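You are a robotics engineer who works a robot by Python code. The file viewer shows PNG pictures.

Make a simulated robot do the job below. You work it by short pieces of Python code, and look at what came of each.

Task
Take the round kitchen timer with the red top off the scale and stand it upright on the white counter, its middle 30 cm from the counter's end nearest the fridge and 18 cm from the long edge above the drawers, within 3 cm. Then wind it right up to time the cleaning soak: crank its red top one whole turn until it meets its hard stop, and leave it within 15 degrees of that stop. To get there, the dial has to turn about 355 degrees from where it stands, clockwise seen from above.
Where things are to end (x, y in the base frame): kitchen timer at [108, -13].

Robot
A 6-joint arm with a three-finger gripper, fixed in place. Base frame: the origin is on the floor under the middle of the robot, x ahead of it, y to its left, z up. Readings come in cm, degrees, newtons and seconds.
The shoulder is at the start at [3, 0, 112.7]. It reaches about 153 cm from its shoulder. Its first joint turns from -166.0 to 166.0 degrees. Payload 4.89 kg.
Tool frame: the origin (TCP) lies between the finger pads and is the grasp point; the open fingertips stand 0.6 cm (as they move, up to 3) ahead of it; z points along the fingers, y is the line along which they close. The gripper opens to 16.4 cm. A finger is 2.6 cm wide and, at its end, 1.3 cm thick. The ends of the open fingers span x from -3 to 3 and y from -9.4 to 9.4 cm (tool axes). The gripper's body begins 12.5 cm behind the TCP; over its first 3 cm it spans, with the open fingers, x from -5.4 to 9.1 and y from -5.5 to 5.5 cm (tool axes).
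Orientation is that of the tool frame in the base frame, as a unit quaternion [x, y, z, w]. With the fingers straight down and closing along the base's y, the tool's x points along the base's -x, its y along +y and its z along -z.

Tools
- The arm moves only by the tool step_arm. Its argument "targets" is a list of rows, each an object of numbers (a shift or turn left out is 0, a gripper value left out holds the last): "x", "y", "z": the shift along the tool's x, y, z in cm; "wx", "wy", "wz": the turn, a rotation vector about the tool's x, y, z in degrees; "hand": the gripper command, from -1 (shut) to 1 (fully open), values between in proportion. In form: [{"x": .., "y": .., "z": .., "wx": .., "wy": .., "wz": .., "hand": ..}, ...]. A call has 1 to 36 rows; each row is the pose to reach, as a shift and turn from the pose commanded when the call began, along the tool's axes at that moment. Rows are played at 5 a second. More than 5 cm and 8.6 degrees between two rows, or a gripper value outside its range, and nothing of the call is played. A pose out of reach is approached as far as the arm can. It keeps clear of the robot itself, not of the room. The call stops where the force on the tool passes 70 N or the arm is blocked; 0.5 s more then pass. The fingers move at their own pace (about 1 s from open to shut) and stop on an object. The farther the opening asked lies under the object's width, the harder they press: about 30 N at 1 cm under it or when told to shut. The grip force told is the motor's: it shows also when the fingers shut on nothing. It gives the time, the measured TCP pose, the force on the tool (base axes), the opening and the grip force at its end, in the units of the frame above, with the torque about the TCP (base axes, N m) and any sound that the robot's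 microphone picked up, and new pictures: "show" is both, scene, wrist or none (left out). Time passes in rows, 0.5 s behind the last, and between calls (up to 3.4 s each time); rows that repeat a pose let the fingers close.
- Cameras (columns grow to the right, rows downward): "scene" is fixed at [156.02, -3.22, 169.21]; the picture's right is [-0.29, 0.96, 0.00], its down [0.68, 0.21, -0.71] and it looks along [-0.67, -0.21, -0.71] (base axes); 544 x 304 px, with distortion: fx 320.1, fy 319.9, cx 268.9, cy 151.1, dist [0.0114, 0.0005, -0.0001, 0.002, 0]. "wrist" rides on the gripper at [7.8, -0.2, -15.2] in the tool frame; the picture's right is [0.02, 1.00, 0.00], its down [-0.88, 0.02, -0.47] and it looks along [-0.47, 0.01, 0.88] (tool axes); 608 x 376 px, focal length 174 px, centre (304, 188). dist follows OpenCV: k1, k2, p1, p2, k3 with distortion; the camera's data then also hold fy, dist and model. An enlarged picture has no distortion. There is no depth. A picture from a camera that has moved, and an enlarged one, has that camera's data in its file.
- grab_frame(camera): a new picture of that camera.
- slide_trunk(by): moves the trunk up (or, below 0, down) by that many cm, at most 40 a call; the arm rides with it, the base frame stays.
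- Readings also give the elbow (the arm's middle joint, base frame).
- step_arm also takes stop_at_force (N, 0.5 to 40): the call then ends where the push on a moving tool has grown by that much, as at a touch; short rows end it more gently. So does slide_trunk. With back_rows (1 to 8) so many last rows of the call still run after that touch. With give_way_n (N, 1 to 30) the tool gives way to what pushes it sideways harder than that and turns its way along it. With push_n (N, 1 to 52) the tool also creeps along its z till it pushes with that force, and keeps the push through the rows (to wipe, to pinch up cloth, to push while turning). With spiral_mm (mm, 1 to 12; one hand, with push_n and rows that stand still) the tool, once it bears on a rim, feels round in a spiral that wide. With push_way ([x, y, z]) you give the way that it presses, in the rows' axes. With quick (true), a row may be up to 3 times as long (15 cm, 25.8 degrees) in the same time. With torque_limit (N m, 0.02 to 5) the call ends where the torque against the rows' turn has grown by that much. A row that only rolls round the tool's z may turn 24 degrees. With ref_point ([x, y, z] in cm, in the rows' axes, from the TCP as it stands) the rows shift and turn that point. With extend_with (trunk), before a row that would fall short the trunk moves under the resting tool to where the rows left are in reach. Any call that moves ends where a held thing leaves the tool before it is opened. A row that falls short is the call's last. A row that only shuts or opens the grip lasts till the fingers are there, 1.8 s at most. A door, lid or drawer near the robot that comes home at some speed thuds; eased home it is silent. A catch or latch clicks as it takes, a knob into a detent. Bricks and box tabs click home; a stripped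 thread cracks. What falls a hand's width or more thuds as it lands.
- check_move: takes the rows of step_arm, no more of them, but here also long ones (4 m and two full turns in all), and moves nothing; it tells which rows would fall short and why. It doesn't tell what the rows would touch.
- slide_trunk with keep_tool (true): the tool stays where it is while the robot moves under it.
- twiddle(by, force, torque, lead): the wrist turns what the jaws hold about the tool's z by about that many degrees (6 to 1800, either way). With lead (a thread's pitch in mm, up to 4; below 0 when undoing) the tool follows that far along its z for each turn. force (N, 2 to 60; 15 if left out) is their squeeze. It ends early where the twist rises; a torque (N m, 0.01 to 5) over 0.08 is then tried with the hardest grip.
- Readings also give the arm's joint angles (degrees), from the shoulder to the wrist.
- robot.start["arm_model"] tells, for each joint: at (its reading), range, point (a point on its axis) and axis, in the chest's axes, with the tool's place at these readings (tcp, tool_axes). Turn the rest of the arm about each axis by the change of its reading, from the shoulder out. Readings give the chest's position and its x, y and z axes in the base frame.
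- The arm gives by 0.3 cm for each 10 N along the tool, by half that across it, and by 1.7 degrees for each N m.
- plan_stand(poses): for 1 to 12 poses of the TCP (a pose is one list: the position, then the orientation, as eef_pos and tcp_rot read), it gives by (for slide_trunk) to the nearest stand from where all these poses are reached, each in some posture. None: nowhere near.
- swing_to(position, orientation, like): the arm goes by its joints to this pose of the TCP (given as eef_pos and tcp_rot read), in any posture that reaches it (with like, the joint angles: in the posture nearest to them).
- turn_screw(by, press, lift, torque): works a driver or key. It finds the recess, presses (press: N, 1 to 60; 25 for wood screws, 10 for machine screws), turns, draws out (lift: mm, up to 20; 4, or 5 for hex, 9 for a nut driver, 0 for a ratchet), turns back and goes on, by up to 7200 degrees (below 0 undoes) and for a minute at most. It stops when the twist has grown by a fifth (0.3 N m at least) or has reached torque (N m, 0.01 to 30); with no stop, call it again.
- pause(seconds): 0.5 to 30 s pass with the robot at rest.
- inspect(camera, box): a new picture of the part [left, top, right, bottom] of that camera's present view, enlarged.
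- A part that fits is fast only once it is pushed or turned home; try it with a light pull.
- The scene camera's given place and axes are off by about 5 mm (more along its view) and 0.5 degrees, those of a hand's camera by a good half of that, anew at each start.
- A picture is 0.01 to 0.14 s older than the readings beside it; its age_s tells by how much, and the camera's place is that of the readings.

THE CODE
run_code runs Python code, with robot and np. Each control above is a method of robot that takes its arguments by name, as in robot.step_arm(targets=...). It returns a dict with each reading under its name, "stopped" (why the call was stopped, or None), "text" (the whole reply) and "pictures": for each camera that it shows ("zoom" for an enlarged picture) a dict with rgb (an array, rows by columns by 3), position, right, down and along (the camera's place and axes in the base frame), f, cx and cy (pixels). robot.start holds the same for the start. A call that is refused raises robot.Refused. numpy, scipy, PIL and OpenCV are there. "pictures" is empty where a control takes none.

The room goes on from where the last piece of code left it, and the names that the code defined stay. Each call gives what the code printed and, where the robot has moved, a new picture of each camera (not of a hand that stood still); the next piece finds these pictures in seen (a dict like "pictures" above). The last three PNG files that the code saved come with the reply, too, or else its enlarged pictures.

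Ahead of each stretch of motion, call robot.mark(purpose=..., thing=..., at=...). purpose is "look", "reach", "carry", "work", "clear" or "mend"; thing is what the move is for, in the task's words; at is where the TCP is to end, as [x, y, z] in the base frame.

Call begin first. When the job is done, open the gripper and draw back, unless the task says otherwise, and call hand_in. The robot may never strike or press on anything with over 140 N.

Request:
begin()

```text
The code runs in /workdir/runs/start0.
t: 0.0
eef_pos: [39.36, -30.61, 113.92]
tcp_rot: [0.0, 1.0, 0.0, 0.0]
ft_force: [0.2, -0.1, 0.1]
wrist_torque: [0.02, 0.0, -0.01]
grip_width: 16.34
finger_force: 0.1
joint angles: [40.1, -9.5, 0.0, 120.3, 0.0, 90.0, -40.1]
elbow: [-4.26, 6.35, 171.45]
trunk travel left (down, up): [-17.4, 21.6]
chest position: [-0.08, 0.06, 112.73]
chest axes: [[1.0, -0.0002, 0.0], [0.0002, 1.0, 0.0], [0.0, 0.0, 1.0]]
at 0 s; pictures: scene, wrist
```

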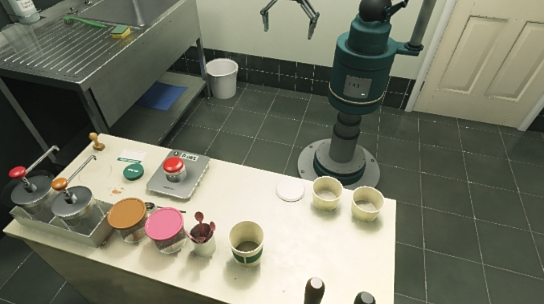

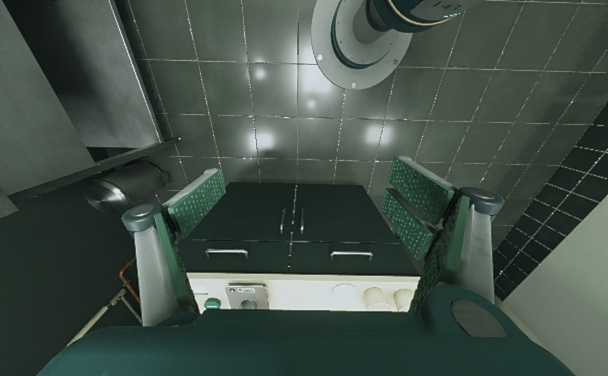

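```python
import numpy as np, cv2
from PIL import Image
s=robot.start
for k,v in s.items():
    if k!='pictures': print(k,v)
for k,p in s['pictures'].items():
    print(k,{a:b for a,b in p.items() if a!='rgb'})
Image.fromarray(s['pictures']['scene']['rgb']).resize((1632,912),Image.LANCZOS).save('a.png')
z1=robot.inspect(camera='scene',box=[130,135,230,205])['pictures']['zoom']
Image.fromarray(z1['rgb']).save('b.png')
z2=robot.inspect(camera='wrist',box=[190,260,310,330])['pictures']['zoom']
Image.fromarray(z2['rgb']).save('c.png')
for p in (z1,z2): print({a:b for a,b in p.items() if a!='rgb'},p['rgb'].shape)
```

```text
stopped None
text t: 0.0
eef_pos: [39.36, -30.61, 113.92]
tcp_rot: [0.0, 1.0, 0.0, 0.0]
ft_force: [0.2, -0.1, 0.1]
wrist_torque: [0.02, 0.0, -0.01]
grip_width: 16.34
finger_force: 0.1
joint angles: [40.1, -9.5, 0.0, 120.3, 0.0, 90.0, -40.1]
elbow: [-4.26, 6.35, 171.45]
trunk travel left (down, up): [-17.4, 21.6]
chest position: [-0.08, 0.06, 112.73]
chest axes: [[1.0, -0.0002, 0.0], [0.0002, 1.0, 0.0], [0.0, 0.0, 1.0]]
t 0.0
eef_pos [39.36, -30.61, 113.92]
tcp_rot [0.0, 1.0, 0.0, 0.0]
ft_force [0.2, -0.1, 0.1]
wrist_torque [0.02, 0.0, -0.01]
grip_width 16.34
finger_force 0.1
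joint angles [40.1, -9.5, 0.0, 120.3, 0.0, 90.0, -40.1]
elbow [-4.26, 6.35, 171.45]
trunk travel left (down, up) [-17.4, 21.6]
chest position [-0.08, 0.06, 112.73]
chest axes [[1.0, -0.0002, 0.0], [0.0002, 1.0, 0.0], [0.0, 0.0, 1.0]]
arm_model {'at': [40.06, -9.54, 0.0, 120.27, 0.0, 90.0, -40.05], 'range': [[-164.0, 164.0], [-52.0, 84.0], [0.0, 0.0], [28.0, 167.0], [-164.0, 164.0], [-115.0, 115.0], [-172.0, 172.0]], 'point': [[3.0, 0.0, -17.8], [3.0, 0.0, 0.0], [0.74, 1.9, 17.54], [-4.52, 6.32, 58.46], [31.65, -24.09, 30.87], [39.3, -30.53, 30.87], [39.3, -30.53, 24.37]], 'axis': [[0.0, 0.0, -1.0], [0.0, 0.0, 0.0], [0.0, 0.0, 0.0], [0.0, 0.0, 0.0], [0.7653, -0.6436, 0.0], [0.6436, 0.7653, -0.0001], [0.0, -0.0001, -1.0]], 'slides': [False, False, False, False, False, False, False], 'tcp': [39.3, -30.53, 1.17], 'tool_axes': [[-1.0, 0.0002, 0.0], [0.0002, 1.0, -0.0001], [0.0, -0.0001, -1.0]]}
scene {'position': array([156.02,  -3.22, 169.21]), 'right': array([-0.2948,  0.9556,  0.    ]), 'down': array([ 0.6777,  0.209 , -0.7051]), 'along': array([-0.6737, -0.2078, -0.7092]), 'f': 320.1, 'cx': 268.9, 'cy': 151.1, 'fy': 319.9, 'dist': array([ 0.0114,  0.0005, -0.0001,  0.002 ,  0.    ]), 'model': 'radial', 'age_s': 0.028}
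wrist {'position': array([ 31.43, -30.78, 129.01]), 'right': array([-1.920e-02,  9.998e-01,  3.000e-04]), 'down': array([0.8815, 0.0168, 0.4719]), 'along': array([ 0.4718,  0.0093, -0.8816]), 'f': 173.9, 'cx': 304.0, 'cy': 188.0, 'age_s': 0.047}
{'position': array([156.02,  -3.22, 169.21]), 'right': array([-0.2948,  0.9556,  0.    ]), 'down': array([ 0.6777,  0.209 , -0.7051]), 'along': array([-0.6737, -0.2078, -0.7092]), 'f': 1404.2, 'cx': 662.1, 'cy': 70.5, 'age_s': 0.028} (307, 544, 3)
{'position': array([ 31.43, -30.78, 129.01]), 'right': array([-1.920e-02,  9.998e-01,  3.000e-04]), 'down': array([0.8815, 0.0168, 0.4719]), 'along': array([ 0.4718,  0.0093, -0.8816]), 'f': 881.2, 'cx': 577.6, 'cy': -354.1, 'age_s': 0.047} (376, 608, 3)
at 0 s; pictures: a.png, b.png, c.png
```

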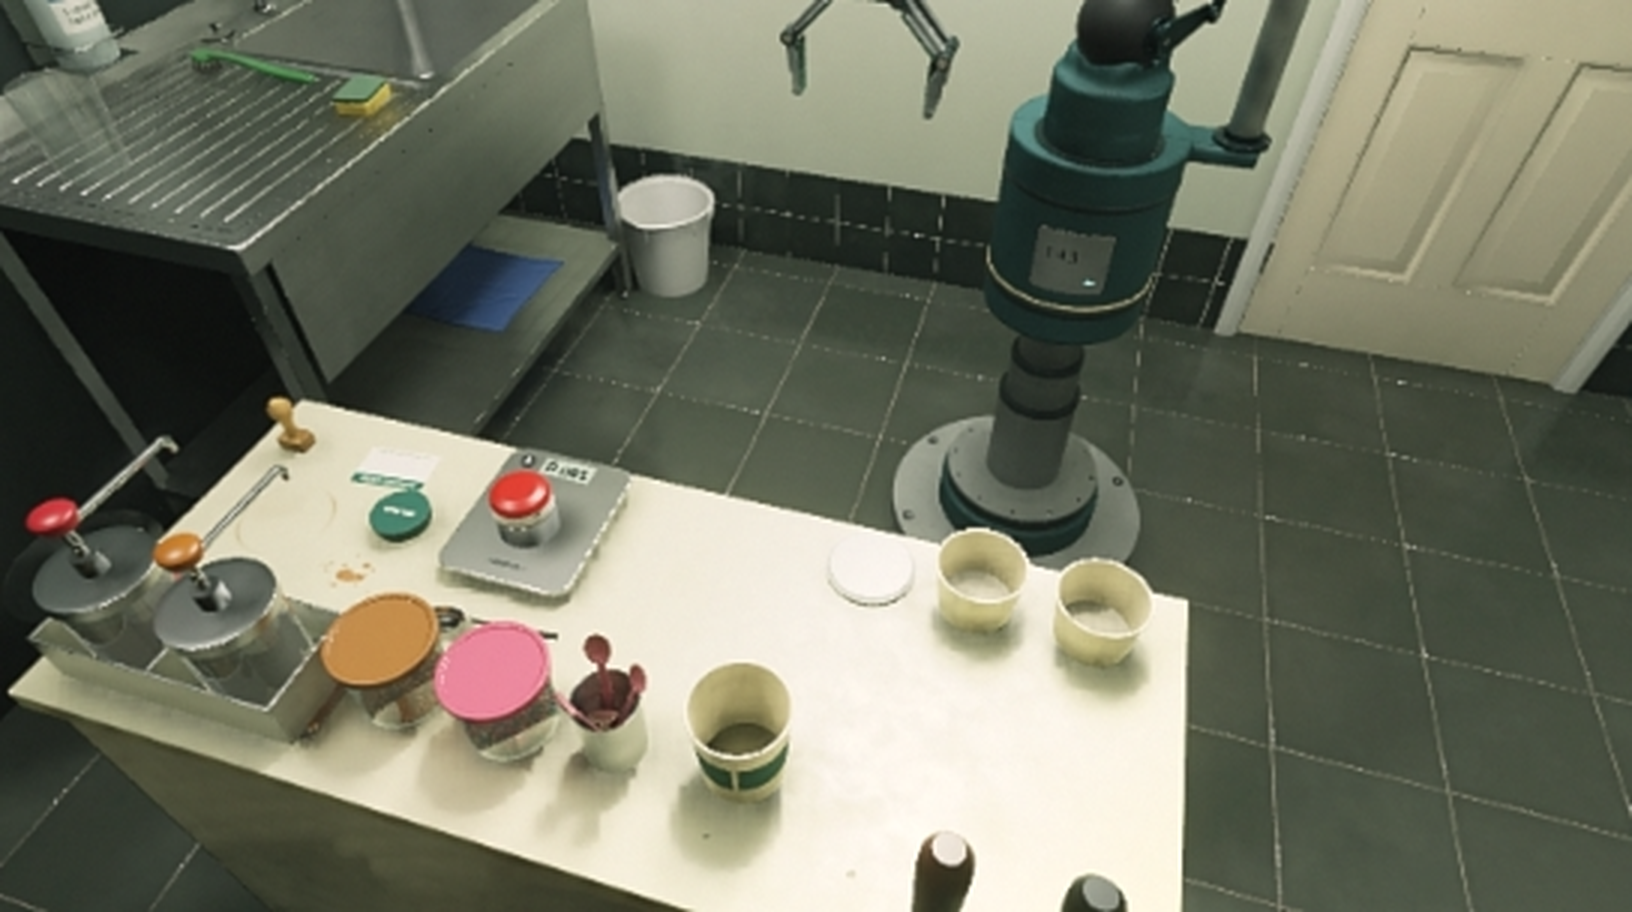

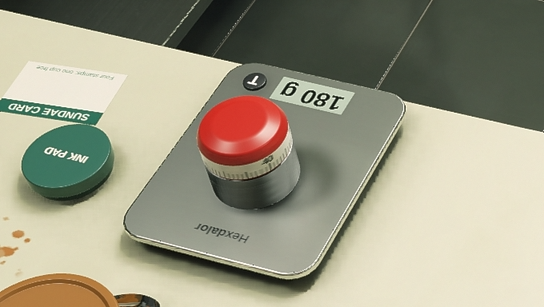

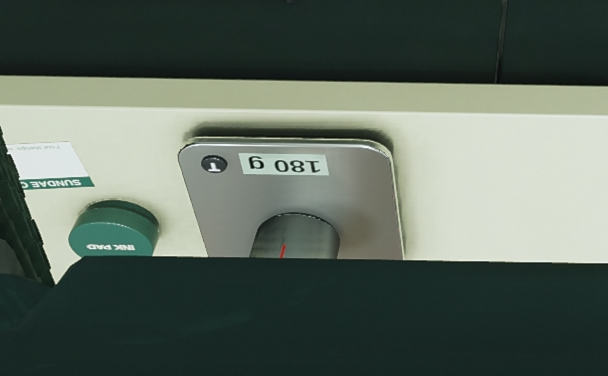

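```python
def ray(p,u,v):
    if 'dist' in p and p.get('dist') is not None:
        K=np.array([[p['f'],0,p['cx']],[0,p.get('fy',p['f']),p['cy']],[0,0,1]])
        x,y=cv2.undistortPoints(np.array([[[u,v]]],float),K,np.array(p['dist'])).ravel()
    else:
        x=(u-p['cx'])/p['f'];y=(v-p['cy'])/p['f']
    d=np.array(p['right'])*x+np.array(p['down'])*y+np.array(p['along'])
    return np.array(p['position'],float),d/np.linalg.norm(d)
def tri(*rs):
    A=np.zeros((3,3));b=np.zeros(3)
    for o,d in rs:
        M=np.eye(3)-np.outer(d,d);A+=M;b+=M@o
    X=np.linalg.solve(A,b)
    return X.round(2),[round(float(np.linalg.norm(np.cross(X-o,d))),2) for o,d in rs]
def onz(p,u,v,z):
    o,d=ray(p,u,v);return (o+d*(z-o[2])/d[2]).round(2)
def proj(p,X):
    X=np.atleast_2d(X)-p['position']
    z=X@p['along']
    return np.stack([p['cx']+p['f']*(X@p['right'])/z,p['cy']+p['f']*(X@p['down'])/z],1)
print('T',tri(ray(z1,254.5,80),ray(z2,214,165)))
print('ink',tri(ray(z1,65,155),ray(z2,112,247)))
print('disp',tri(ray(z1,352,92),ray(z2,326,154)),tri(ray(z1,342,115),ray(z2,329,175)),tri(ray(z1,283,77),ray(z2,238,153)))
print('card',tri(ray(z1,128,75),ray(z2,69,142)),tri(ray(z1,96,125),ray(z2,95,186)))
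z3=robot.inspect(camera='scene',box=[150,150,198,186])['pictures']['zoom']
Image.fromarray(z3['rgb']).resize((z3['rgb'].shape[1]*2,z3['rgb'].shape[0]*2),Image.LANCZOS).save('b.png')
print({a:b for a,b in z3.items() if a!='rgb'},z3['rgb'].shape)
z4=robot.inspect(camera='wrist',box=[310,255,430,325])['pictures']['zoom']
Image.fromarray(z4['rgb']).save('c.png')
z5=robot.inspect(camera='scene',box=[200,165,420,304])['pictures']['zoom']
Image.fromarray(z5['rgb']).resize((z5['rgb'].shape[1]*2,z5['rgb'].shape[0]*2),Image.LANCZOS).save('a.png')
```

```text
T (array([ 93.  , -55.24,  91.95]), [0.27, 0.27])
ink (array([103.83, -64.9 ,  91.75]), [0.25, 0.25])
disp (array([ 91.85, -47.45,  91.83]), [0.38, 0.38]) (array([ 94.18, -47.33,  91.8 ]), [0.2, 0.2]) (array([ 91.88, -53.45,  91.76]), [0.26, 0.26])
card (array([ 93.8 , -66.52,  89.91]), [0.23, 0.23]) (array([ 99.2 , -65.94,  89.88]), [0.22, 0.22])
{'position': array([156.02,  -3.22, 169.21]), 'right': array([-0.2948,  0.9556,  0.    ]), 'down': array([ 0.6777,  0.209 , -0.7051]), 'along': array([-0.6737, -0.2078, -0.7092]), 'f': 2727.3, 'cx': 1081.2, 'cy': 9.4, 'age_s': 0.028} (307, 544, 3)
at 0 s; pictures: b.png, c.png, a.png
```

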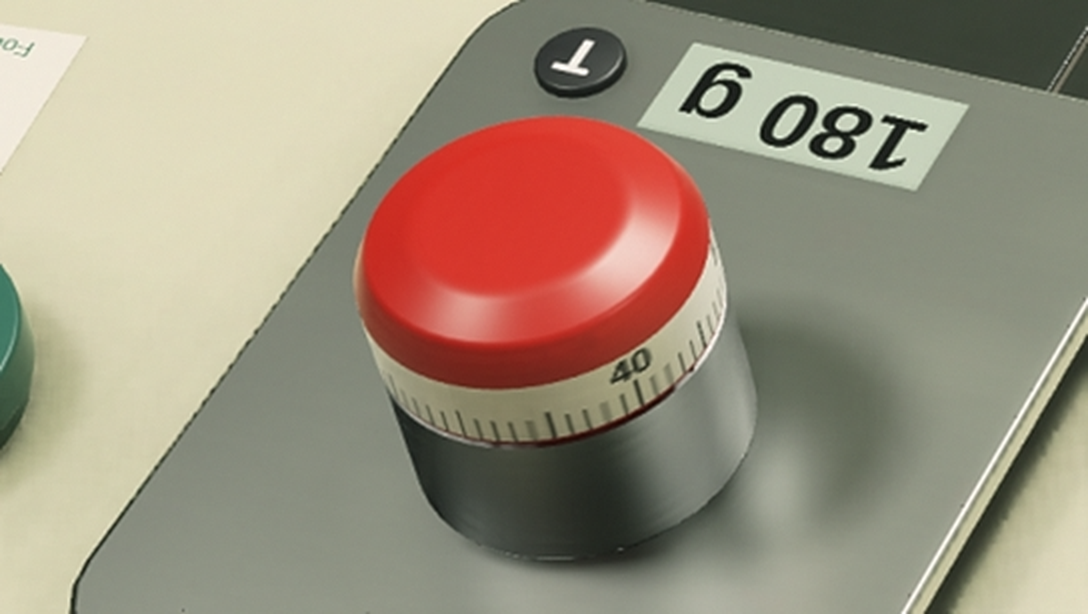

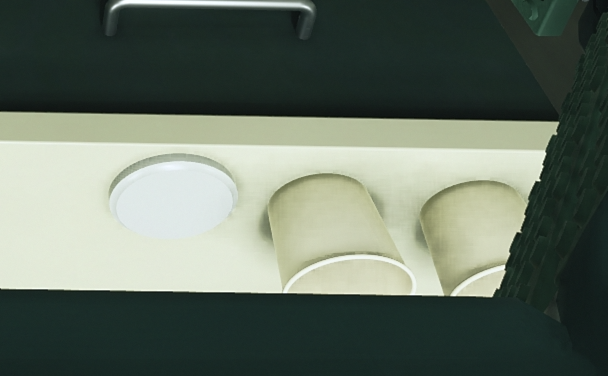

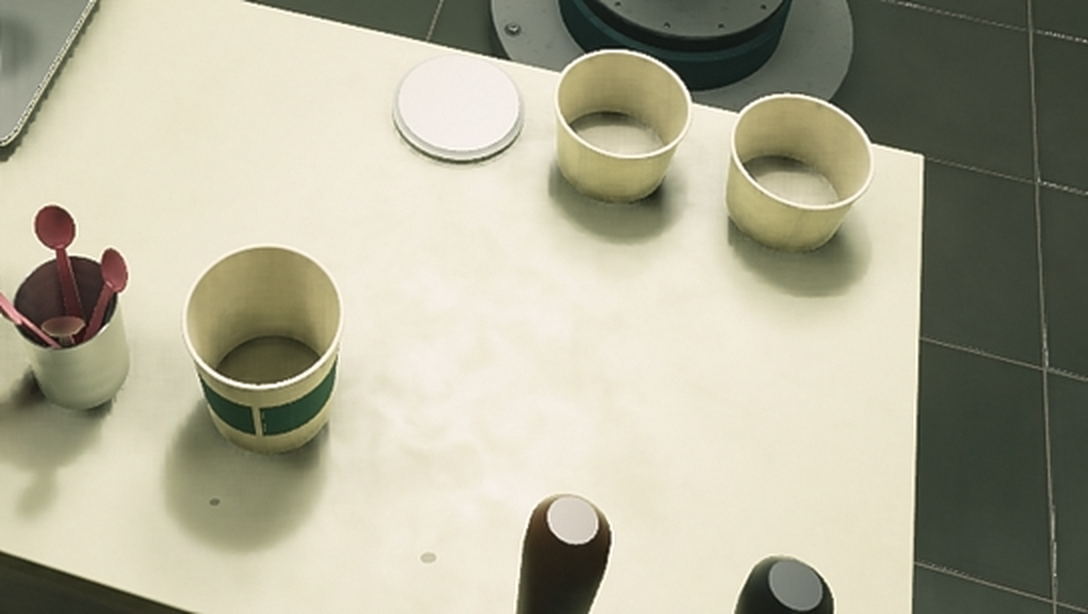

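```python
from scipy.optimize import least_squares
sc=s['pictures']['scene']
print('corner',onz(z5,924/2,155/2,90),'end',onz(z5,913/2,600/2,90),'edge',onz(z5,250/2,1/2,90),onz(z4,10,141,90),onz(z4,550,149,90), 'far',onz(z5,1,553/2,90))
print('lid',tri(ray(z5,460/2,102/2),ray(z4,173,202)))
print('cup',onz(z5,272/2,405/2,90),'tubs',onz(z5,613/2,160/2,90),onz(z5,782/2,205/2,90))
print('target px',proj(z5,[108,-13,90])*2)
def circ(P):
    P=np.array(P)[:,:2]
    r=least_squares(lambda q:np.hypot(*(P-q[:2]).T)-q[2],[*P.mean(0),3]);return r.x.round(2),r.fun.round(2)
base_s=[(435,517),(470,543),(510,556),(560,559),(610,552),(660,533),(710,499),(745,452),(757,410)]
base_w=[(258,229),(268,219),(283,213.5),(298,212.5),(315,216),(330,224),(339,236)]
for z in (91.5,91.8,92.1):
    print(z,circ([onz(z3,u/2,v/2,z) for u,v in base_s]),circ([onz(z2,u,v,z) for u,v in base_w]))
seam=[(392,402),(420,426),(460,442),(510,448),(560,445),(610,429),(660,402),(700,364),(727,315)]
redlow=[(362,322),(385,355),(425,378),(480,388),(540,383),(600,363),(660,324),(695,282),(709,235)]
for z in (94.5,95,95.5,96): print('seam',z,circ([onz(z3,u/2,v/2,z) for u,v in seam]))
for z in (96,96.5,97,97.5): print('red',z,circ([onz(z3,u/2,v/2,z) for u,v in redlow]))
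top=[(408,240),(430,281),(490,295),(560,279),(612,238),(627,195),(600,153),(545,143),(480,159),(430,197)]
for z in (97.5,98,98.5,99): print('top',z,circ([onz(z3,u/2,v/2,z) for u,v in top]))
```

```text
corner [89.44 16.35 90.  ] end [120.05  16.62  90.  ] edge [ 89.68 -32.67  90.  ] [ 89.69 -26.81  90.  ] [89.87 11.44 90.  ] far [132.25 -31.4   90.  ]
lid (array([ 95.07, -14.91,  90.94]), [0.08, 0.08])
cup [119.71 -20.12  90.  ] tubs [96.13 -3.91 90.  ] [96.44  7.46 90.  ]
target px [[439.08212001 271.16673947]]
91.5 (array([101.19, -51.  ,   3.17]), array([-0.  ,  0.  ,  0.  , -0.01,  0.  ,  0.  ,  0.01, -0.01,  0.01])) (array([102.24, -50.39,   3.02]), array([ 0.04, -0.07, -0.01,  0.05,  0.02, -0.03,  0.  ]))
91.8 (array([101.41, -50.81,   3.16]), array([-0.  ,  0.  ,  0.  , -0.01,  0.  ,  0.  ,  0.  , -0.01,  0.  ])) (array([101.67, -50.23,   2.99]), array([ 0.04, -0.07, -0.01,  0.05,  0.02, -0.03, -0.  ]))
92.1 (array([101.62, -50.62,   3.14]), array([-0.  ,  0.01,  0.  , -0.02,  0.  ,  0.  ,  0.01, -0.01,  0.  ])) (array([101.11, -50.07,   2.97]), array([ 0.04, -0.06, -0.01,  0.05,  0.02, -0.03,  0.  ]))
seam 94.5 (array([101.05, -51.09,   3.22]), array([-0.  ,  0.01, -0.  , -0.02,  0.02, -0.  ,  0.  , -0.02,  0.01]))
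seam 95 (array([101.42, -50.77,   3.2 ]), array([-0.01,  0.01, -0.  , -0.01,  0.02, -0.01, -0.  , -0.02,  0.01]))
seam 95.5 (array([101.78, -50.45,   3.18]), array([-0.01,  0.  ,  0.  , -0.01,  0.03, -0.01, -0.  , -0.02,  0.01]))
seam 96 (array([102.15, -50.13,   3.16]), array([-0.01,  0.01, -0.  , -0.01,  0.03, -0.  , -0.01, -0.02,  0.01]))
red 96 (array([100.99, -51.18,   3.17]), array([-0.04,  0.02,  0.03,  0.02, -0.  , -0.02, -0.02,  0.01,  0.02]))
red 96.5 (array([101.37, -50.85,   3.14]), array([-0.04,  0.01,  0.03,  0.02, -0.  , -0.03, -0.02,  0.01,  0.02]))
red 97 (array([101.75, -50.52,   3.12]), array([-0.04,  0.01,  0.03,  0.02, -0.  , -0.03, -0.02,  0.  ,  0.02]))
red 97.5 (array([102.12, -50.2 ,   3.1 ]), array([-0.03,  0.01,  0.03,  0.02, -0.  , -0.02, -0.02,  0.01,  0.02]))
top 97.5 (array([101.38, -50.84,   1.86]), array([ 0.08,  0.1 , -0.02, -0.08, -0.05,  0.04,  0.1 , -0.  , -0.08,
       -0.08]))
top 98 (array([101.76, -50.5 ,   1.85]), array([ 0.07,  0.09, -0.02, -0.08, -0.04,  0.04,  0.1 , -0.  , -0.08,
       -0.08]))
top 98.5 (array([102.14, -50.17,   1.84]), array([ 0.07,  0.09, -0.02, -0.07, -0.05,  0.04,  0.1 , -0.  , -0.09,
       -0.07]))
top 99 (array([102.52, -49.84,   1.83]), array([ 0.08,  0.09, -0.03, -0.07, -0.04,  0.04,  0.1 , -0.  , -0.09,
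       -0.08]))
at 0 s; pictures: none, as the robot has not moved
```

```python
from scipy.spatial.transform import Rotation as Rot
rim=[(184,320),(200,272),(240,247),(290,249),(330,279),(342,320),(322,364),(270,388),(215,374)]
for z in (99,100,101,102): print('cup rim',z,circ([onz(z5,u/2,v/2,z) for u,v in rim])[0])
print('cup base',circ([onz(z5,u/2,v/2,90) for u,v in [(222,430),(245,447),(275,452),(305,442),(325,420)]])[0])
print('mark',onz(z2,284,244,93.5),onz(z2,282,257,94.6))
g=robot.inspect(camera='scene',box=[245,0,335,50])['pictures']['zoom']
Image.fromarray(g['rgb']).resize((g['rgb'].shape[1]*2,g['rgb'].shape[0]*2),Image.LANCZOS).save('a.png')
print(proj(g,[[39.36,-30.61-8.2,113.32],[39.36,-30.61+8.2,113.32]])*2)
R0=Rot.from_quat([0,1,0,0])
def Rroll(a): return R0*Rot.from_rotvec([0,0,np.radians(a)])
print(robot.plan_stand(poses=[[101.5,-50.5,98,*R0.as_quat()],[101.5,-50.5,110,*R0.as_quat()],[108,-13,96,*Rroll(-150).as_quat()]])['text'])
d=R0.inv().apply(np.array([101.5,-50.5,107])-s['eef_pos'])
print(robot.check_move(targets=[dict(x=d[0],y=d[1],z=d[2]),dict(x=d[0],y=d[1],z=d[2]+9)])['text'])
```

```text
cup rim 99 [118.93 -20.53   4.41]
cup rim 100 [119.46 -20.28   4.35]
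cup rim 101 [119.99 -20.03   4.29]
cup rim 102 [120.51 -19.79   4.22]
cup base [119.06 -20.36   3.6 ]
mark [ 99.52 -50.54  93.5 ] [ 99.05 -50.29  94.6 ]
[[301.77677241 377.96864731]
 [799.29573427 446.18241202]]
by: 10.0
every row is in reach
at 0 s; pictures: scene, wrist, a.png
```

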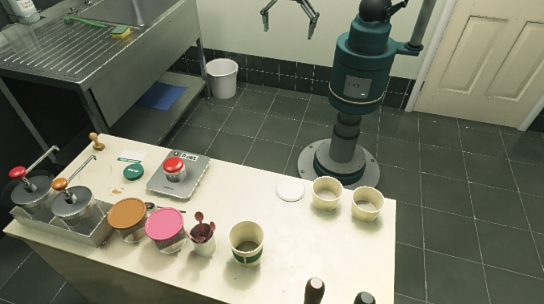

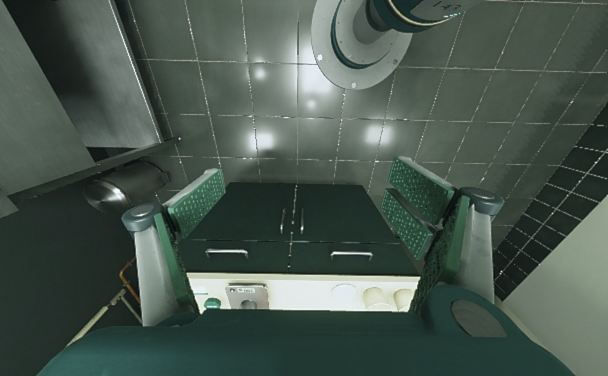

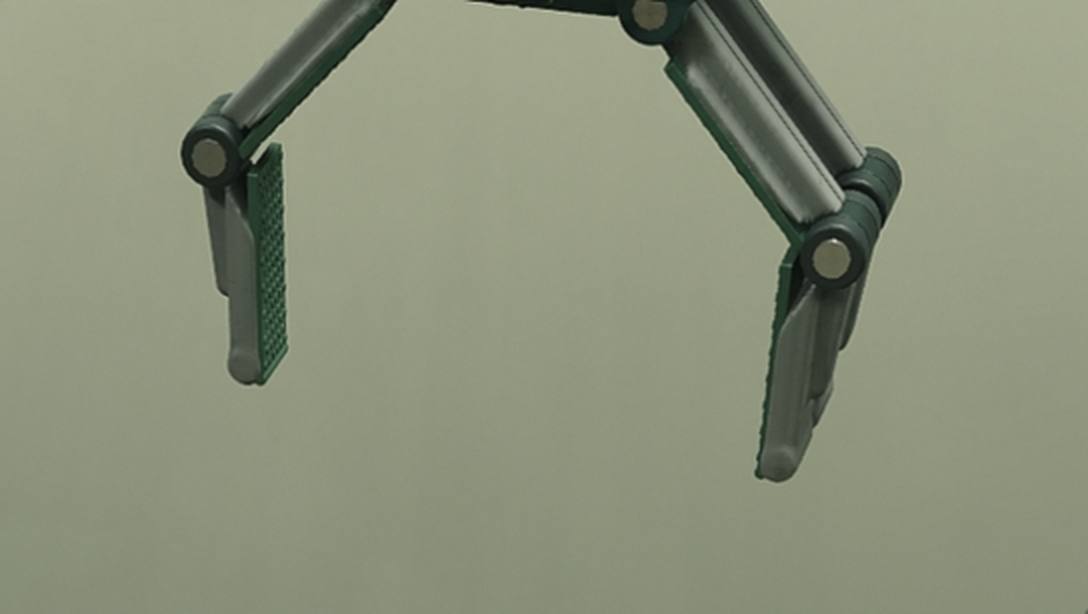

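```python
def row(p0,Rc,p,R,hand=None):
    d=Rc.inv().apply(np.array(p,float)-p0); w=np.degrees((Rc.inv()*R).as_rotvec())
    r=dict(x=float(d[0]),y=float(d[1]),z=float(d[2]),wx=float(w[0]),wy=float(w[1]),wz=float(w[2]))
    if hand is not None: r['hand']=float(hand)
    return r
p0=np.array(s['eef_pos'])
P=[([101.5,-50.3,107],0),([101.5,-50.3,98],0),([101.5,-50.3,104],0),([105,-30,106],-75),([108,-13,102],-150),([108,-13,96],-150),([108,-13,96],-50),([108,-13,96],50),([108,-13,96],150)]
print(robot.check_move(targets=[row(p0,R0,p,Rroll(a)) for p,a in P])['text'])
for p,a in P: print(p,a,robot.plan_stand(poses=[[*p,*Rroll(a).as_quat()]])['text'])
```

```text
every row is in reach
[101.5, -50.3, 107] 0 by: 10.0
[101.5, -50.3, 98] 0 by: 0.0
[101.5, -50.3, 104] 0 by: 10.0
[105, -30, 106] -75 by: 10.0
[108, -13, 102] -150 by: 10.0
[108, -13, 96] -150 by: 0.0
[108, -13, 96] -50 by: 0.0
[108, -13, 96] 50 by: 0.0
[108, -13, 96] 150 by: 0.0
at 0 s; pictures: scene, wrist
```

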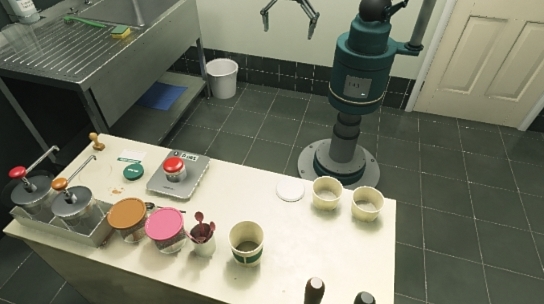

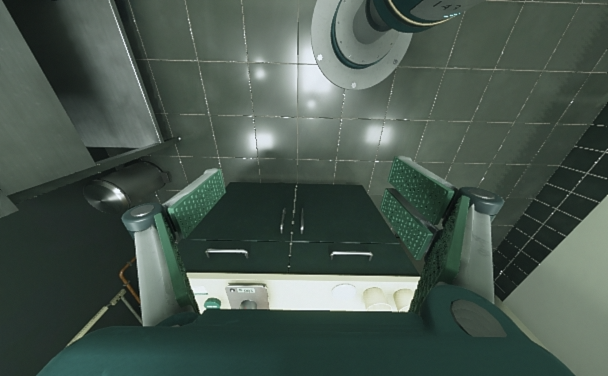

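```python
def hand_of(w): return 2*w/16.4-1
cmd=dict(p=np.array(s['eef_pos'],float),a=0.0,h=1.0)
def ease(n):
    t=np.arange(1,n+1)/n; return 0.5-0.5*np.cos(np.pi*t)
def play(ps,As,hs,**kw):
    Rc=Rroll(cmd['a']); rows=[]
    for p,a,h in zip(ps,As,hs):
        d=Rc.inv().apply(np.array(p,float)-cmd['p'])
        rows.append(dict(x=float(d[0]),y=float(d[1]),z=float(d[2]),wz=float(a-cmd['a']),hand=float(h)))
    r=robot.step_arm(targets=rows,**kw)
    cmd.update(p=np.array(ps[-1],float),a=float(As[-1]),h=float(hs[-1]))
    print(r['text']); return r
def go(p,a=None,h=None,n=8,**kw):
    a=cmd['a'] if a is None else a; h=cmd['h'] if h is None else h
    e=ease(n); p=np.array(p,float)
    return play([cmd['p']+(p-cmd['p'])*k for k in e],[cmd['a']+(a-cmd['a'])*k for k in e],[cmd['h']+(h-cmd['h'])*k for k in e],**kw)
def zoom(cam,box,name,k=2):
    z=robot.inspect(camera=cam,box=[int(b) for b in box])['pictures']['zoom']
    Image.fromarray(z['rgb']).resize((z['rgb'].shape[1]*k,z['rgb'].shape[0]*k),Image.LANCZOS).save(name); return z
robot.mark(purpose='reach',thing='kitchen timer',at=[101.4,-50.2,98.3])
r=go([101.4,-50.2,104.5],h=hand_of(9.0),n=24)
w1=zoom('wrist',[214,130,394,242],'a.png')
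g1=zoom('scene',[120,105,216,185],'b.png')
```

```text
t: 5.2
eef_pos: [101.44, -50.14, 104.46]
tcp_rot: [0.0, 1.0, 0.002, -0.003]
ft_force: [-0.4, 0.4, -0.6]
wrist_torque: [0.02, 0.05, 0.0]
grip_width: 9.07
finger_force: 0.0
joint angles: [27.0, 53.6, 0.0, 104.6, -0.1, 90.4, -26.9]
elbow: [45.21, -21.62, 147.7]
joints allow a turn about the tool's z of: [200.0, -140.0]
trunk travel left (down, up): [-17.4, 21.6]
chest position: [-0.07, 0.05, 112.73]
chest axes: [[1.0, 0.0, -0.0001], [0.0, 1.0, 0.0001], [0.0001, -0.0001, 1.0]]
at 5 s; pictures: scene, wrist, a.png, b.png
```

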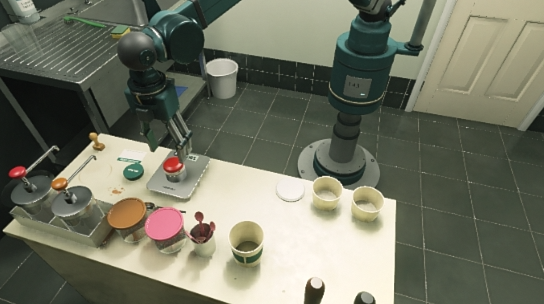

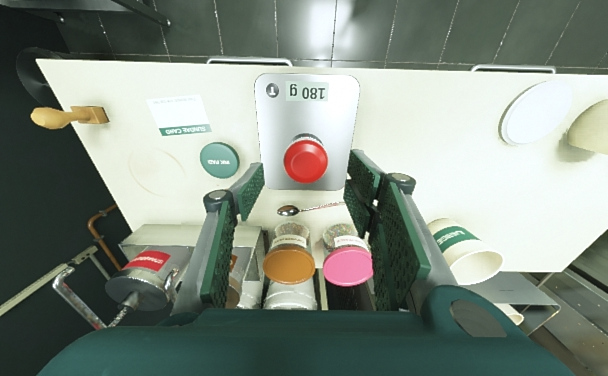

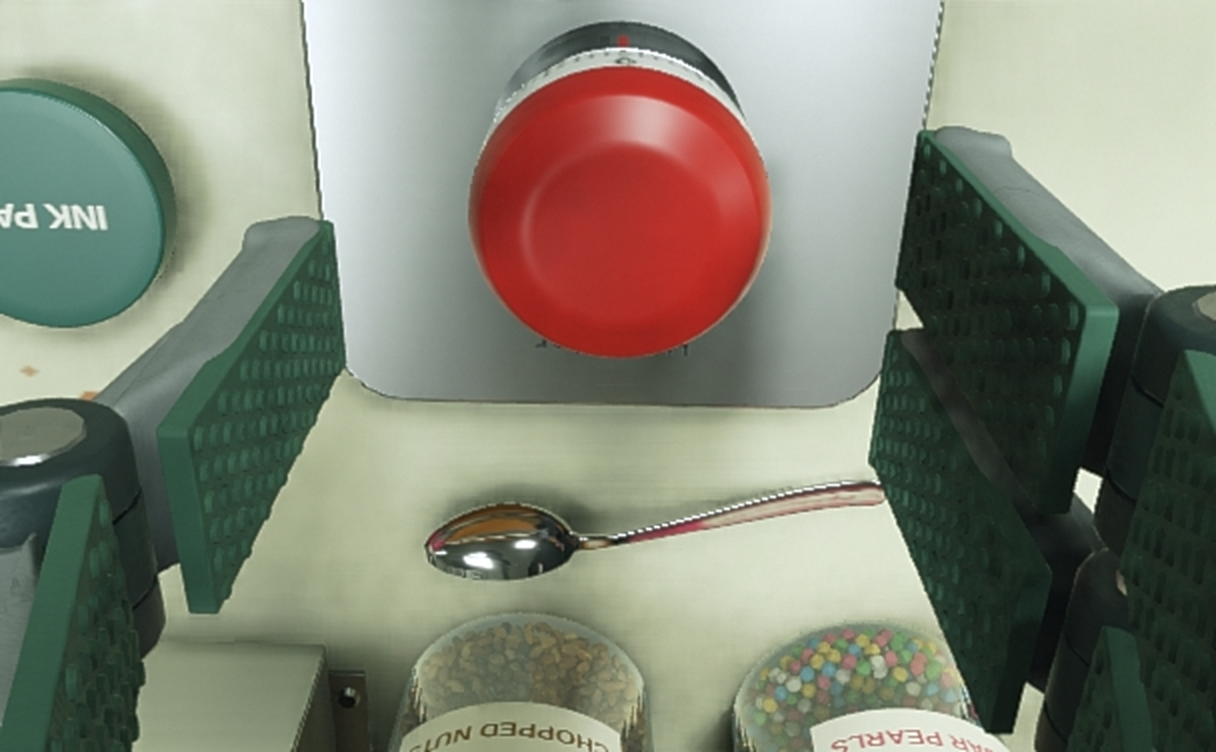

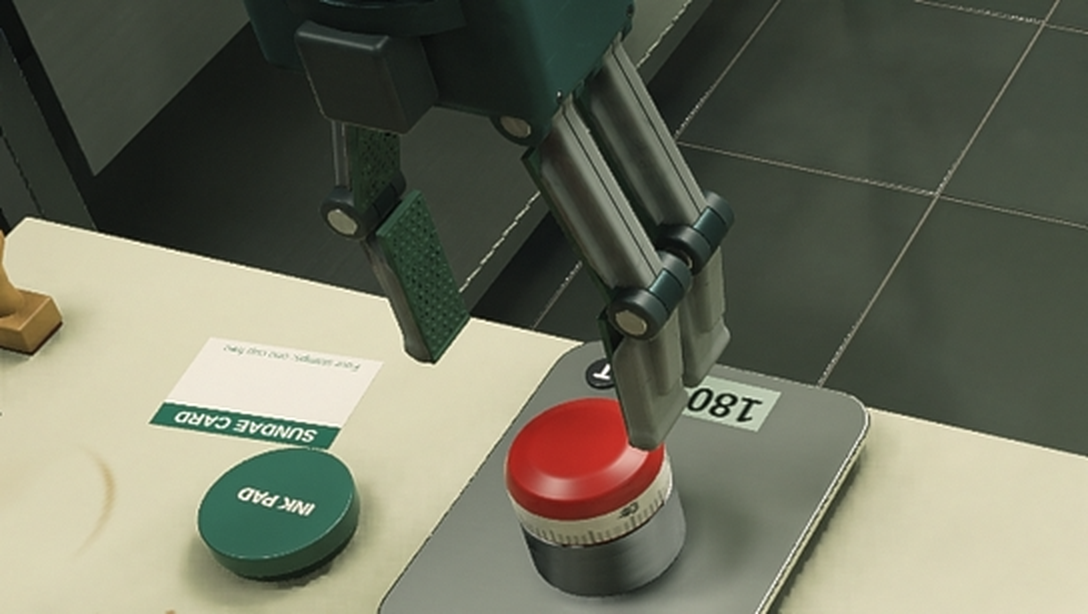

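```python
print(tri(ray(w1,333/2,222/2),ray(g1,470/2,317/2)),tri(ray(w1,347/2,368/2),ray(g1,435/2,361/2)))
def ony(p,u,v,y):
    o,d=ray(p,u,v);return (o+d*(y-o[1])/d[1]).round(2)
for uv,y in [((333,222),-54.67),((347,368),-54.67),((919,131),-45.6),((896,284),-45.6),((888,332),-45.6),((870,460),-45.6)]:
    print(ony(w1,uv[0]/2,uv[1]/2,y),onz(w1,uv[0]/2,uv[1]/2,101.8))
w2=zoom('wrist',[246,118,366,192],'a.png')
im=w2['rgb'].astype(int)
m=((im[...,0]-im[...,1]>45)&(im[...,0]>100)).astype(np.uint8)
m=cv2.morphologyEx(m,cv2.MORPH_OPEN,np.ones((7,7),np.uint8))
c=max(cv2.findContours(m,cv2.RETR_EXTERNAL,cv2.CHAIN_APPROX_NONE)[0],key=cv2.contourArea)[:,0,:]
for z in (96.3,96.6,96.9,97.2):
    q,f=circ([onz(w2,u,v,z) for u,v in c[::5]]);print(z,q,np.abs(f).max())
for z in (91.5,91.8,92.1):
    print(z,circ([onz(w1,u/2,v/2,z) for u,v in [(508,80),(540,47),(580,27),(620,21),(665,28),(705,52),(733,86)]]))
ww=seen['wrist']
print('T',tri(ray(z1,254.5,80),ray(z2,214,165),ray(ww,273,90.5)))
print('edge',onz(ww,100,62.5,90),onz(ww,400,70,90),onz(ww,580,74,90))
```

```text
(array([100.19, -54.8 , 102.23]), [0.26, 0.26]) (array([102.75, -54.78, 102.25]), [0.26, 0.26])
[100.24 -54.67 101.73] [100.21 -54.65 101.8 ]
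[102.89 -54.67 101.7 ] [102.84 -54.65 101.8 ]
[ 98.4  -45.6  102.29] [ 98.53 -45.46 101.8 ]
[100.89 -45.6  102.27] [101.09 -45.47 101.8 ]
[101.77 -45.6  102.22] [101.96 -45.49 101.8 ]
[104.19 -45.6  102.27] [104.48 -45.47 101.8 ]
96.3 [102.02 -49.93   3.14] 0.21
96.6 [101.92 -49.94   3.1 ] 0.2
96.9 [101.81 -49.95   3.06] 0.21
97.2 [101.7  -49.95   3.02] 0.2
91.5 (array([102.09, -49.93,   3.24]), array([ 0.01, -0.01, -0.01, -0.  ,  0.02, -0.  , -0.01]))
91.8 (array([102.  , -49.94,   3.2 ]), array([ 0.01, -0.01, -0.  , -0.01,  0.02, -0.  , -0.01]))
92.1 (array([101.91, -49.94,   3.16]), array([ 0.01, -0.01, -0.01, -0.  ,  0.01, -0.  , -0.01]))
T (array([ 93.07, -55.03,  91.99]), [0.42, 0.2, 0.35])
edge [ 90.2  -78.93  90.  ] [ 90.17 -36.84  90.  ] [ 90.1  -10.96  90.  ]
at 5 s; pictures: a.png
```

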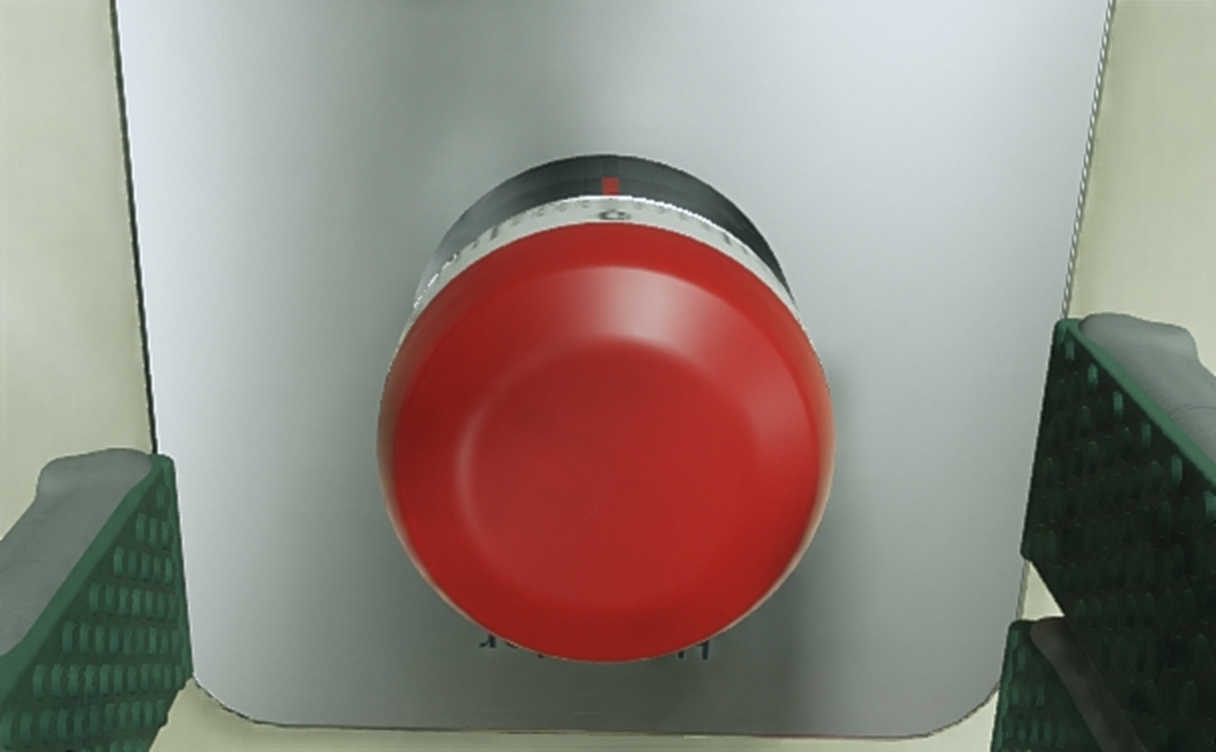

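```python
robot.mark(purpose='reach',thing='kitchen timer',at=[101.9,-50.08,98.45])
r=go([101.9,-50.08,98.45],h=hand_of(8.0),n=7,stop_at_force=8)
if not r['stopped']:
    r=play([cmd['p']],[0],[hand_of(5.2)])
w3=zoom('wrist',[214,130,394,242],'a.png')
g3=zoom('scene',[145,142,205,186],'b.png')
```

```text
t: 8.2
eef_pos: [101.89, -50.04, 98.41]
tcp_rot: [-0.001, 1.0, 0.001, -0.001]
ft_force: [0.7, 0.1, 0.6]
wrist_torque: [0.06, -0.01, 0.01]
grip_width: 8.1
finger_force: 0.1
joint angles: [26.8, 55.9, 0.0, 109.0, -0.1, 90.1, -26.8]
elbow: [46.69, -22.07, 145.89]
joints allow a turn about the tool's z of: [200.0, -140.0]
trunk travel left (down, up): [-17.4, 21.6]
chest position: [-0.07, 0.06, 112.73]
chest axes: [[1.0, 0.0, -0.0001], [0.0, 1.0, 0.0], [0.0001, 0.0, 1.0]]
t: 8.9
eef_pos: [101.89, -50.04, 98.41]
tcp_rot: [-0.001, 1.0, 0.0, -0.001]
ft_force: [-0.2, 0.3, -0.3]
mean force: [-0.13, 0.3, -0.4]
wrist_torque: [-0.05, 0.02, 0.02]
grip_width: 6.12
finger_force: 23.6
joint angles: [26.8, 55.9, 0.0, 109.0, -0.1, 90.1, -26.8]
elbow: [46.69, -22.07, 145.89]
joints allow a turn about the tool's z of: [200.0, -140.0]
trunk travel left (down, up): [-17.4, 21.6]
chest position: [-0.08, 0.06, 112.73]
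chest axes: [[1.0, 0.0, 0.0], [0.0, 1.0, 0.0], [0.0, 0.0, 1.0]]
at 9 s; pictures: scene, wrist, a.png, b.png
```

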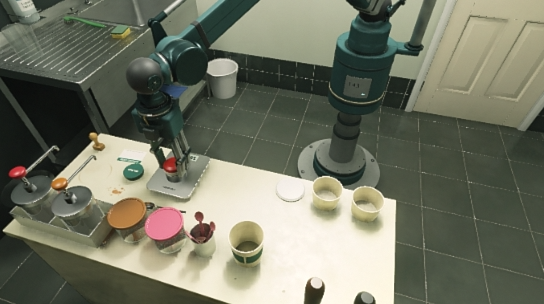

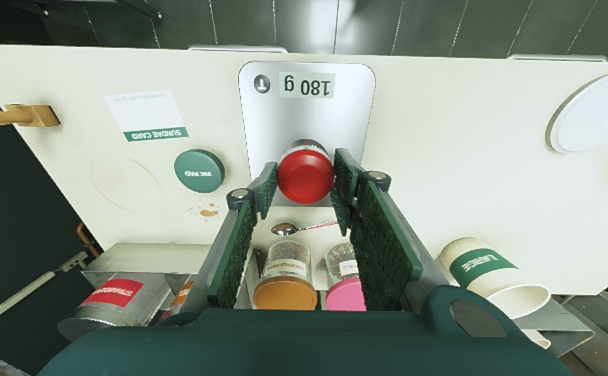

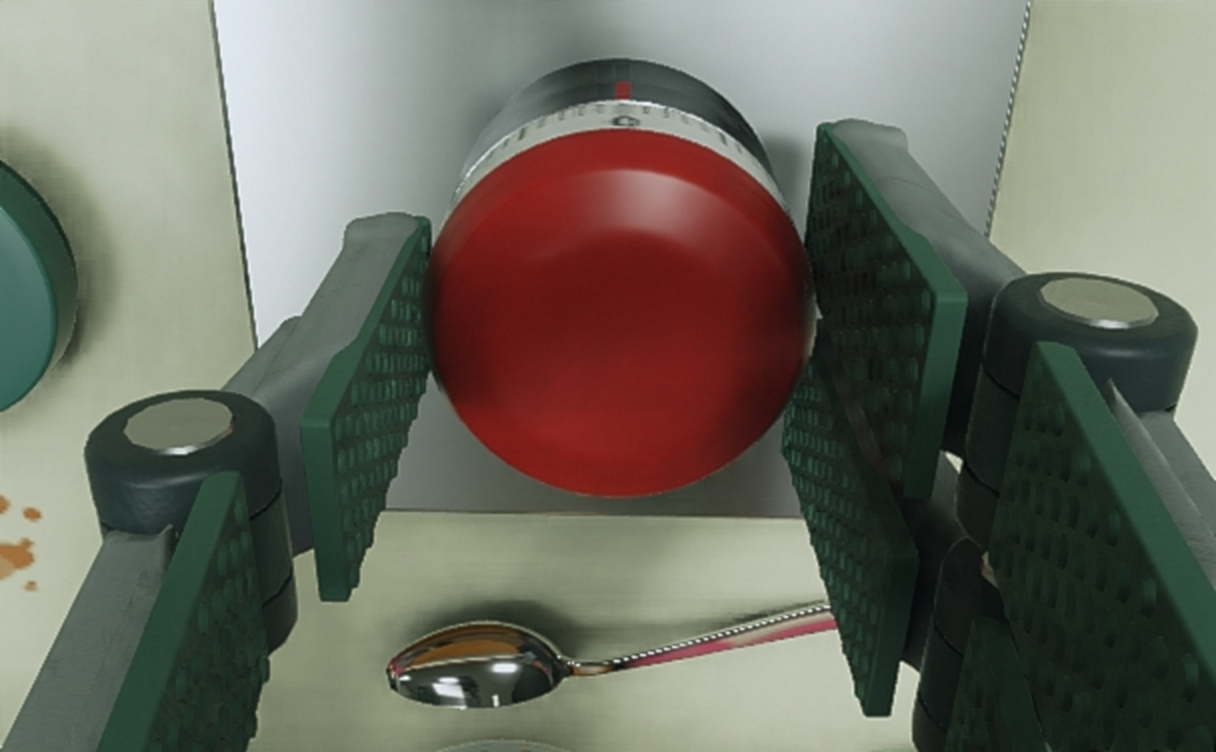

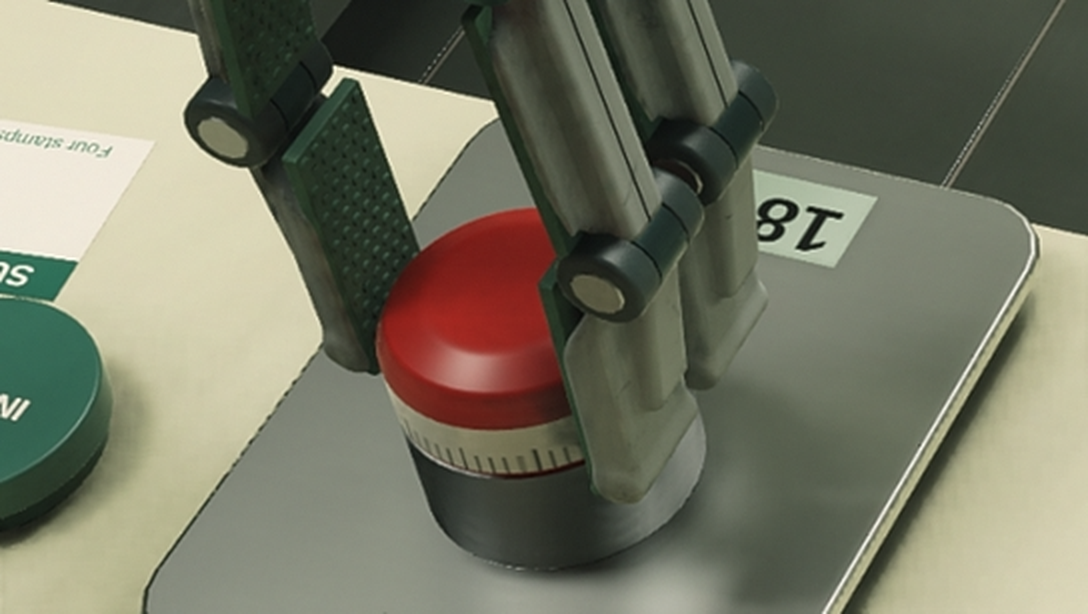

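```python
print('thumb tip (scene frame, seam 95.0):',ony(g3,378/2,372/2,-53.9))
def sm(t,a,b):
    u=np.clip((t-a)/(b-a),0,1); return 0.5-0.5*np.cos(np.pi*u)
def trap(t,a,b,ramp):
    u=np.clip(t-a,0,b-a);T=b-a;v=1/(T-ramp)
    return np.where(u<ramp,0.5*v*u**2/ramp,np.where(u>T-ramp,1-0.5*v*(T-u)**2/ramp,v*(u-ramp/2)))
t=np.arange(1,29).astype(float)
pa=cmd['p'].copy(); pb=np.array([108,-13,97.6])
k=sm(t,2,25); ka=trap(t,2,26,4)
zs=pa[2]+4.5*sm(t,0,6)+(pb[2]-pa[2]-4.5)*sm(t,18,28)
ps=[[pa[0]+(pb[0]-pa[0])*u,pa[1]+(pb[1]-pa[1])*u,z] for u,z in zip(k,zs)]
As=-155*ka
print(np.abs(np.diff(As)).max())
HG=hand_of(5.0)
chk=robot.check_move(targets=[row(pa,R0,p,Rroll(a)) for p,a in zip(ps,As)])['text'];print(chk)
if 'every row is in reach' in chk:
    robot.mark(purpose='carry',thing='kitchen timer',at=[108,-13,96.5])
    r=play(ps,As,[HG]*len(t))
    w4=zoom('wrist',[214,130,394,242],'a.png')
    g4=zoom('scene',[255,195,325,250],'b.png')
```

```text
thumb tip (scene frame, seam 95.0): [102.69 -53.9   95.23]
7.750000000000014
every row is in reach
t: 14.8
eef_pos: [108.03, -12.94, 97.55]
tcp_rot: [0.976, -0.218, -0.001, 0.002]
ft_force: [-0.1, 0.2, -2.8]
wrist_torque: [-0.03, 0.02, 0.0]
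grip_width: 6.12
finger_force: 23.7
joint angles: [7.0, 51.0, 0.0, 114.7, -0.2, 90.1, -161.8]
elbow: [48.85, -5.67, 149.99]
joints allow a turn about the tool's z of: [330.0, -10.0]
trunk travel left (down, up): [-17.4, 21.6]
chest position: [-0.06, 0.06, 112.73]
chest axes: [[1.0, 0.0, -0.0002], [0.0, 1.0, 0.0], [0.0002, 0.0, 1.0]]
at 15 s; pictures: scene, wrist, a.png, b.png
```

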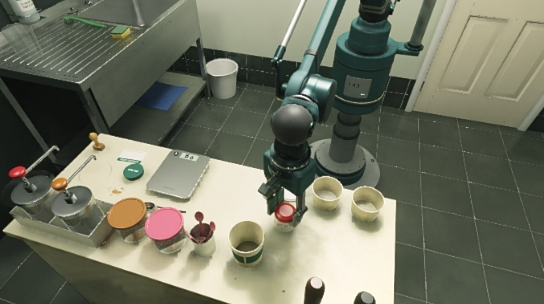

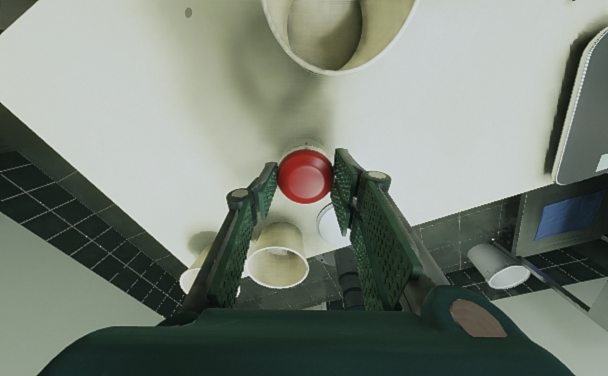

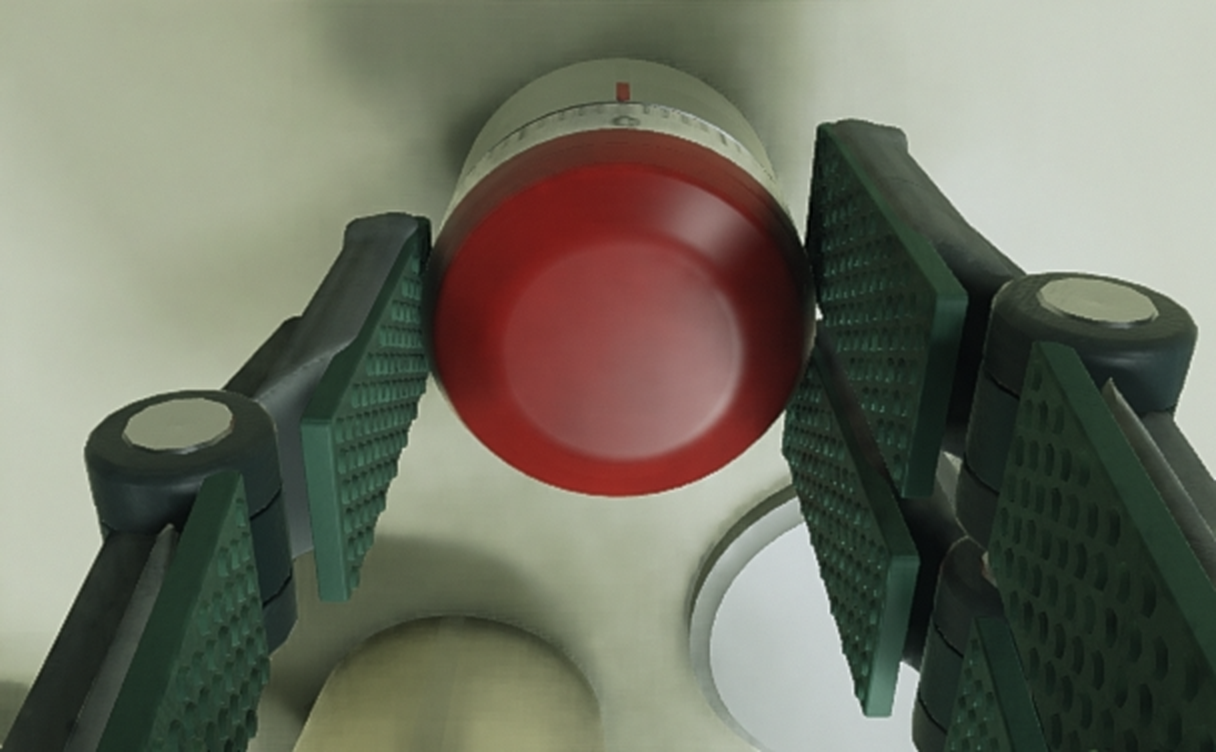

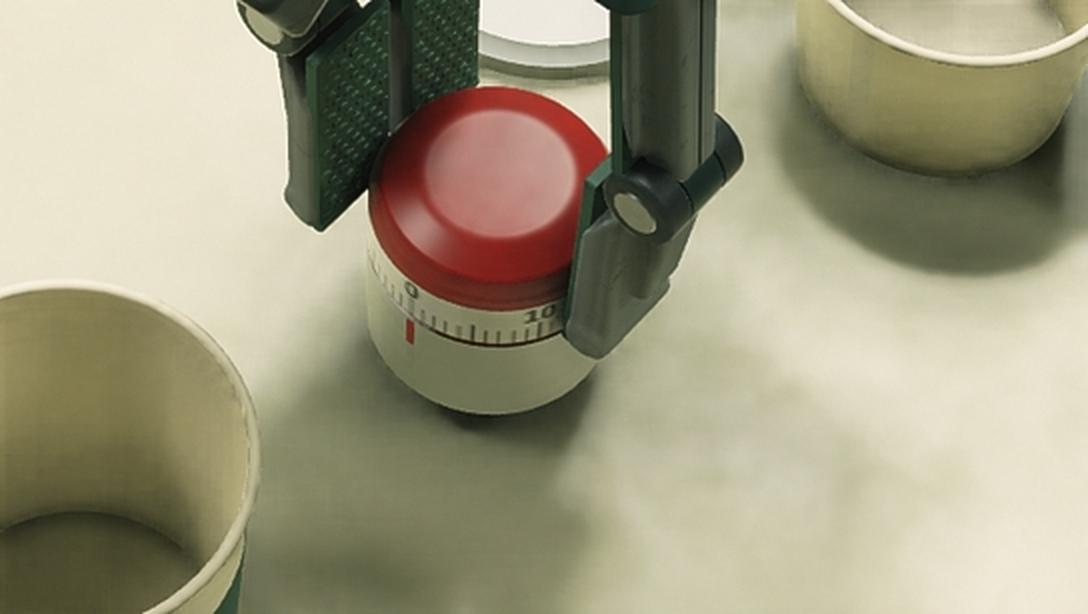

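```python
zs=np.linspace(97.6,96.2,9)[1:]
r=play([[108,-13,z] for z in zs],[-155]*len(zs),[HG]*len(zs),stop_at_force=5)
w5=zoom('wrist',[214,130,394,242],'a.png')
g5=zoom('scene',[260,198,314,236],'b.png')
```

```text
t: 16.9
eef_pos: [107.91, -13.04, 96.7]
tcp_rot: [0.976, -0.218, -0.001, 0.002]
ft_force: [-0.2, 1.0, -1.8]
wrist_torque: [0.05, -0.02, -0.01]
grip_width: 6.12
finger_force: 23.5
joint angles: [7.0, 51.4, 0.0, 115.3, -0.2, 90.1, -161.8]
elbow: [49.0, -5.7, 149.67]
joints allow a turn about the tool's z of: [330.0, -10.0]
trunk travel left (down, up): [-17.4, 21.6]
chest position: [-0.08, 0.06, 112.73]
chest axes: [[1.0, 0.0, 0.0], [0.0, 1.0, 0.0], [0.0, 0.0, 1.0]]
stopped in row 8: the force on the tool changed by as much as was asked; the commanded pose now lies on the row's line, as far along as the tool got
at 17 s; pictures: scene, wrist, a.png, b.png
```

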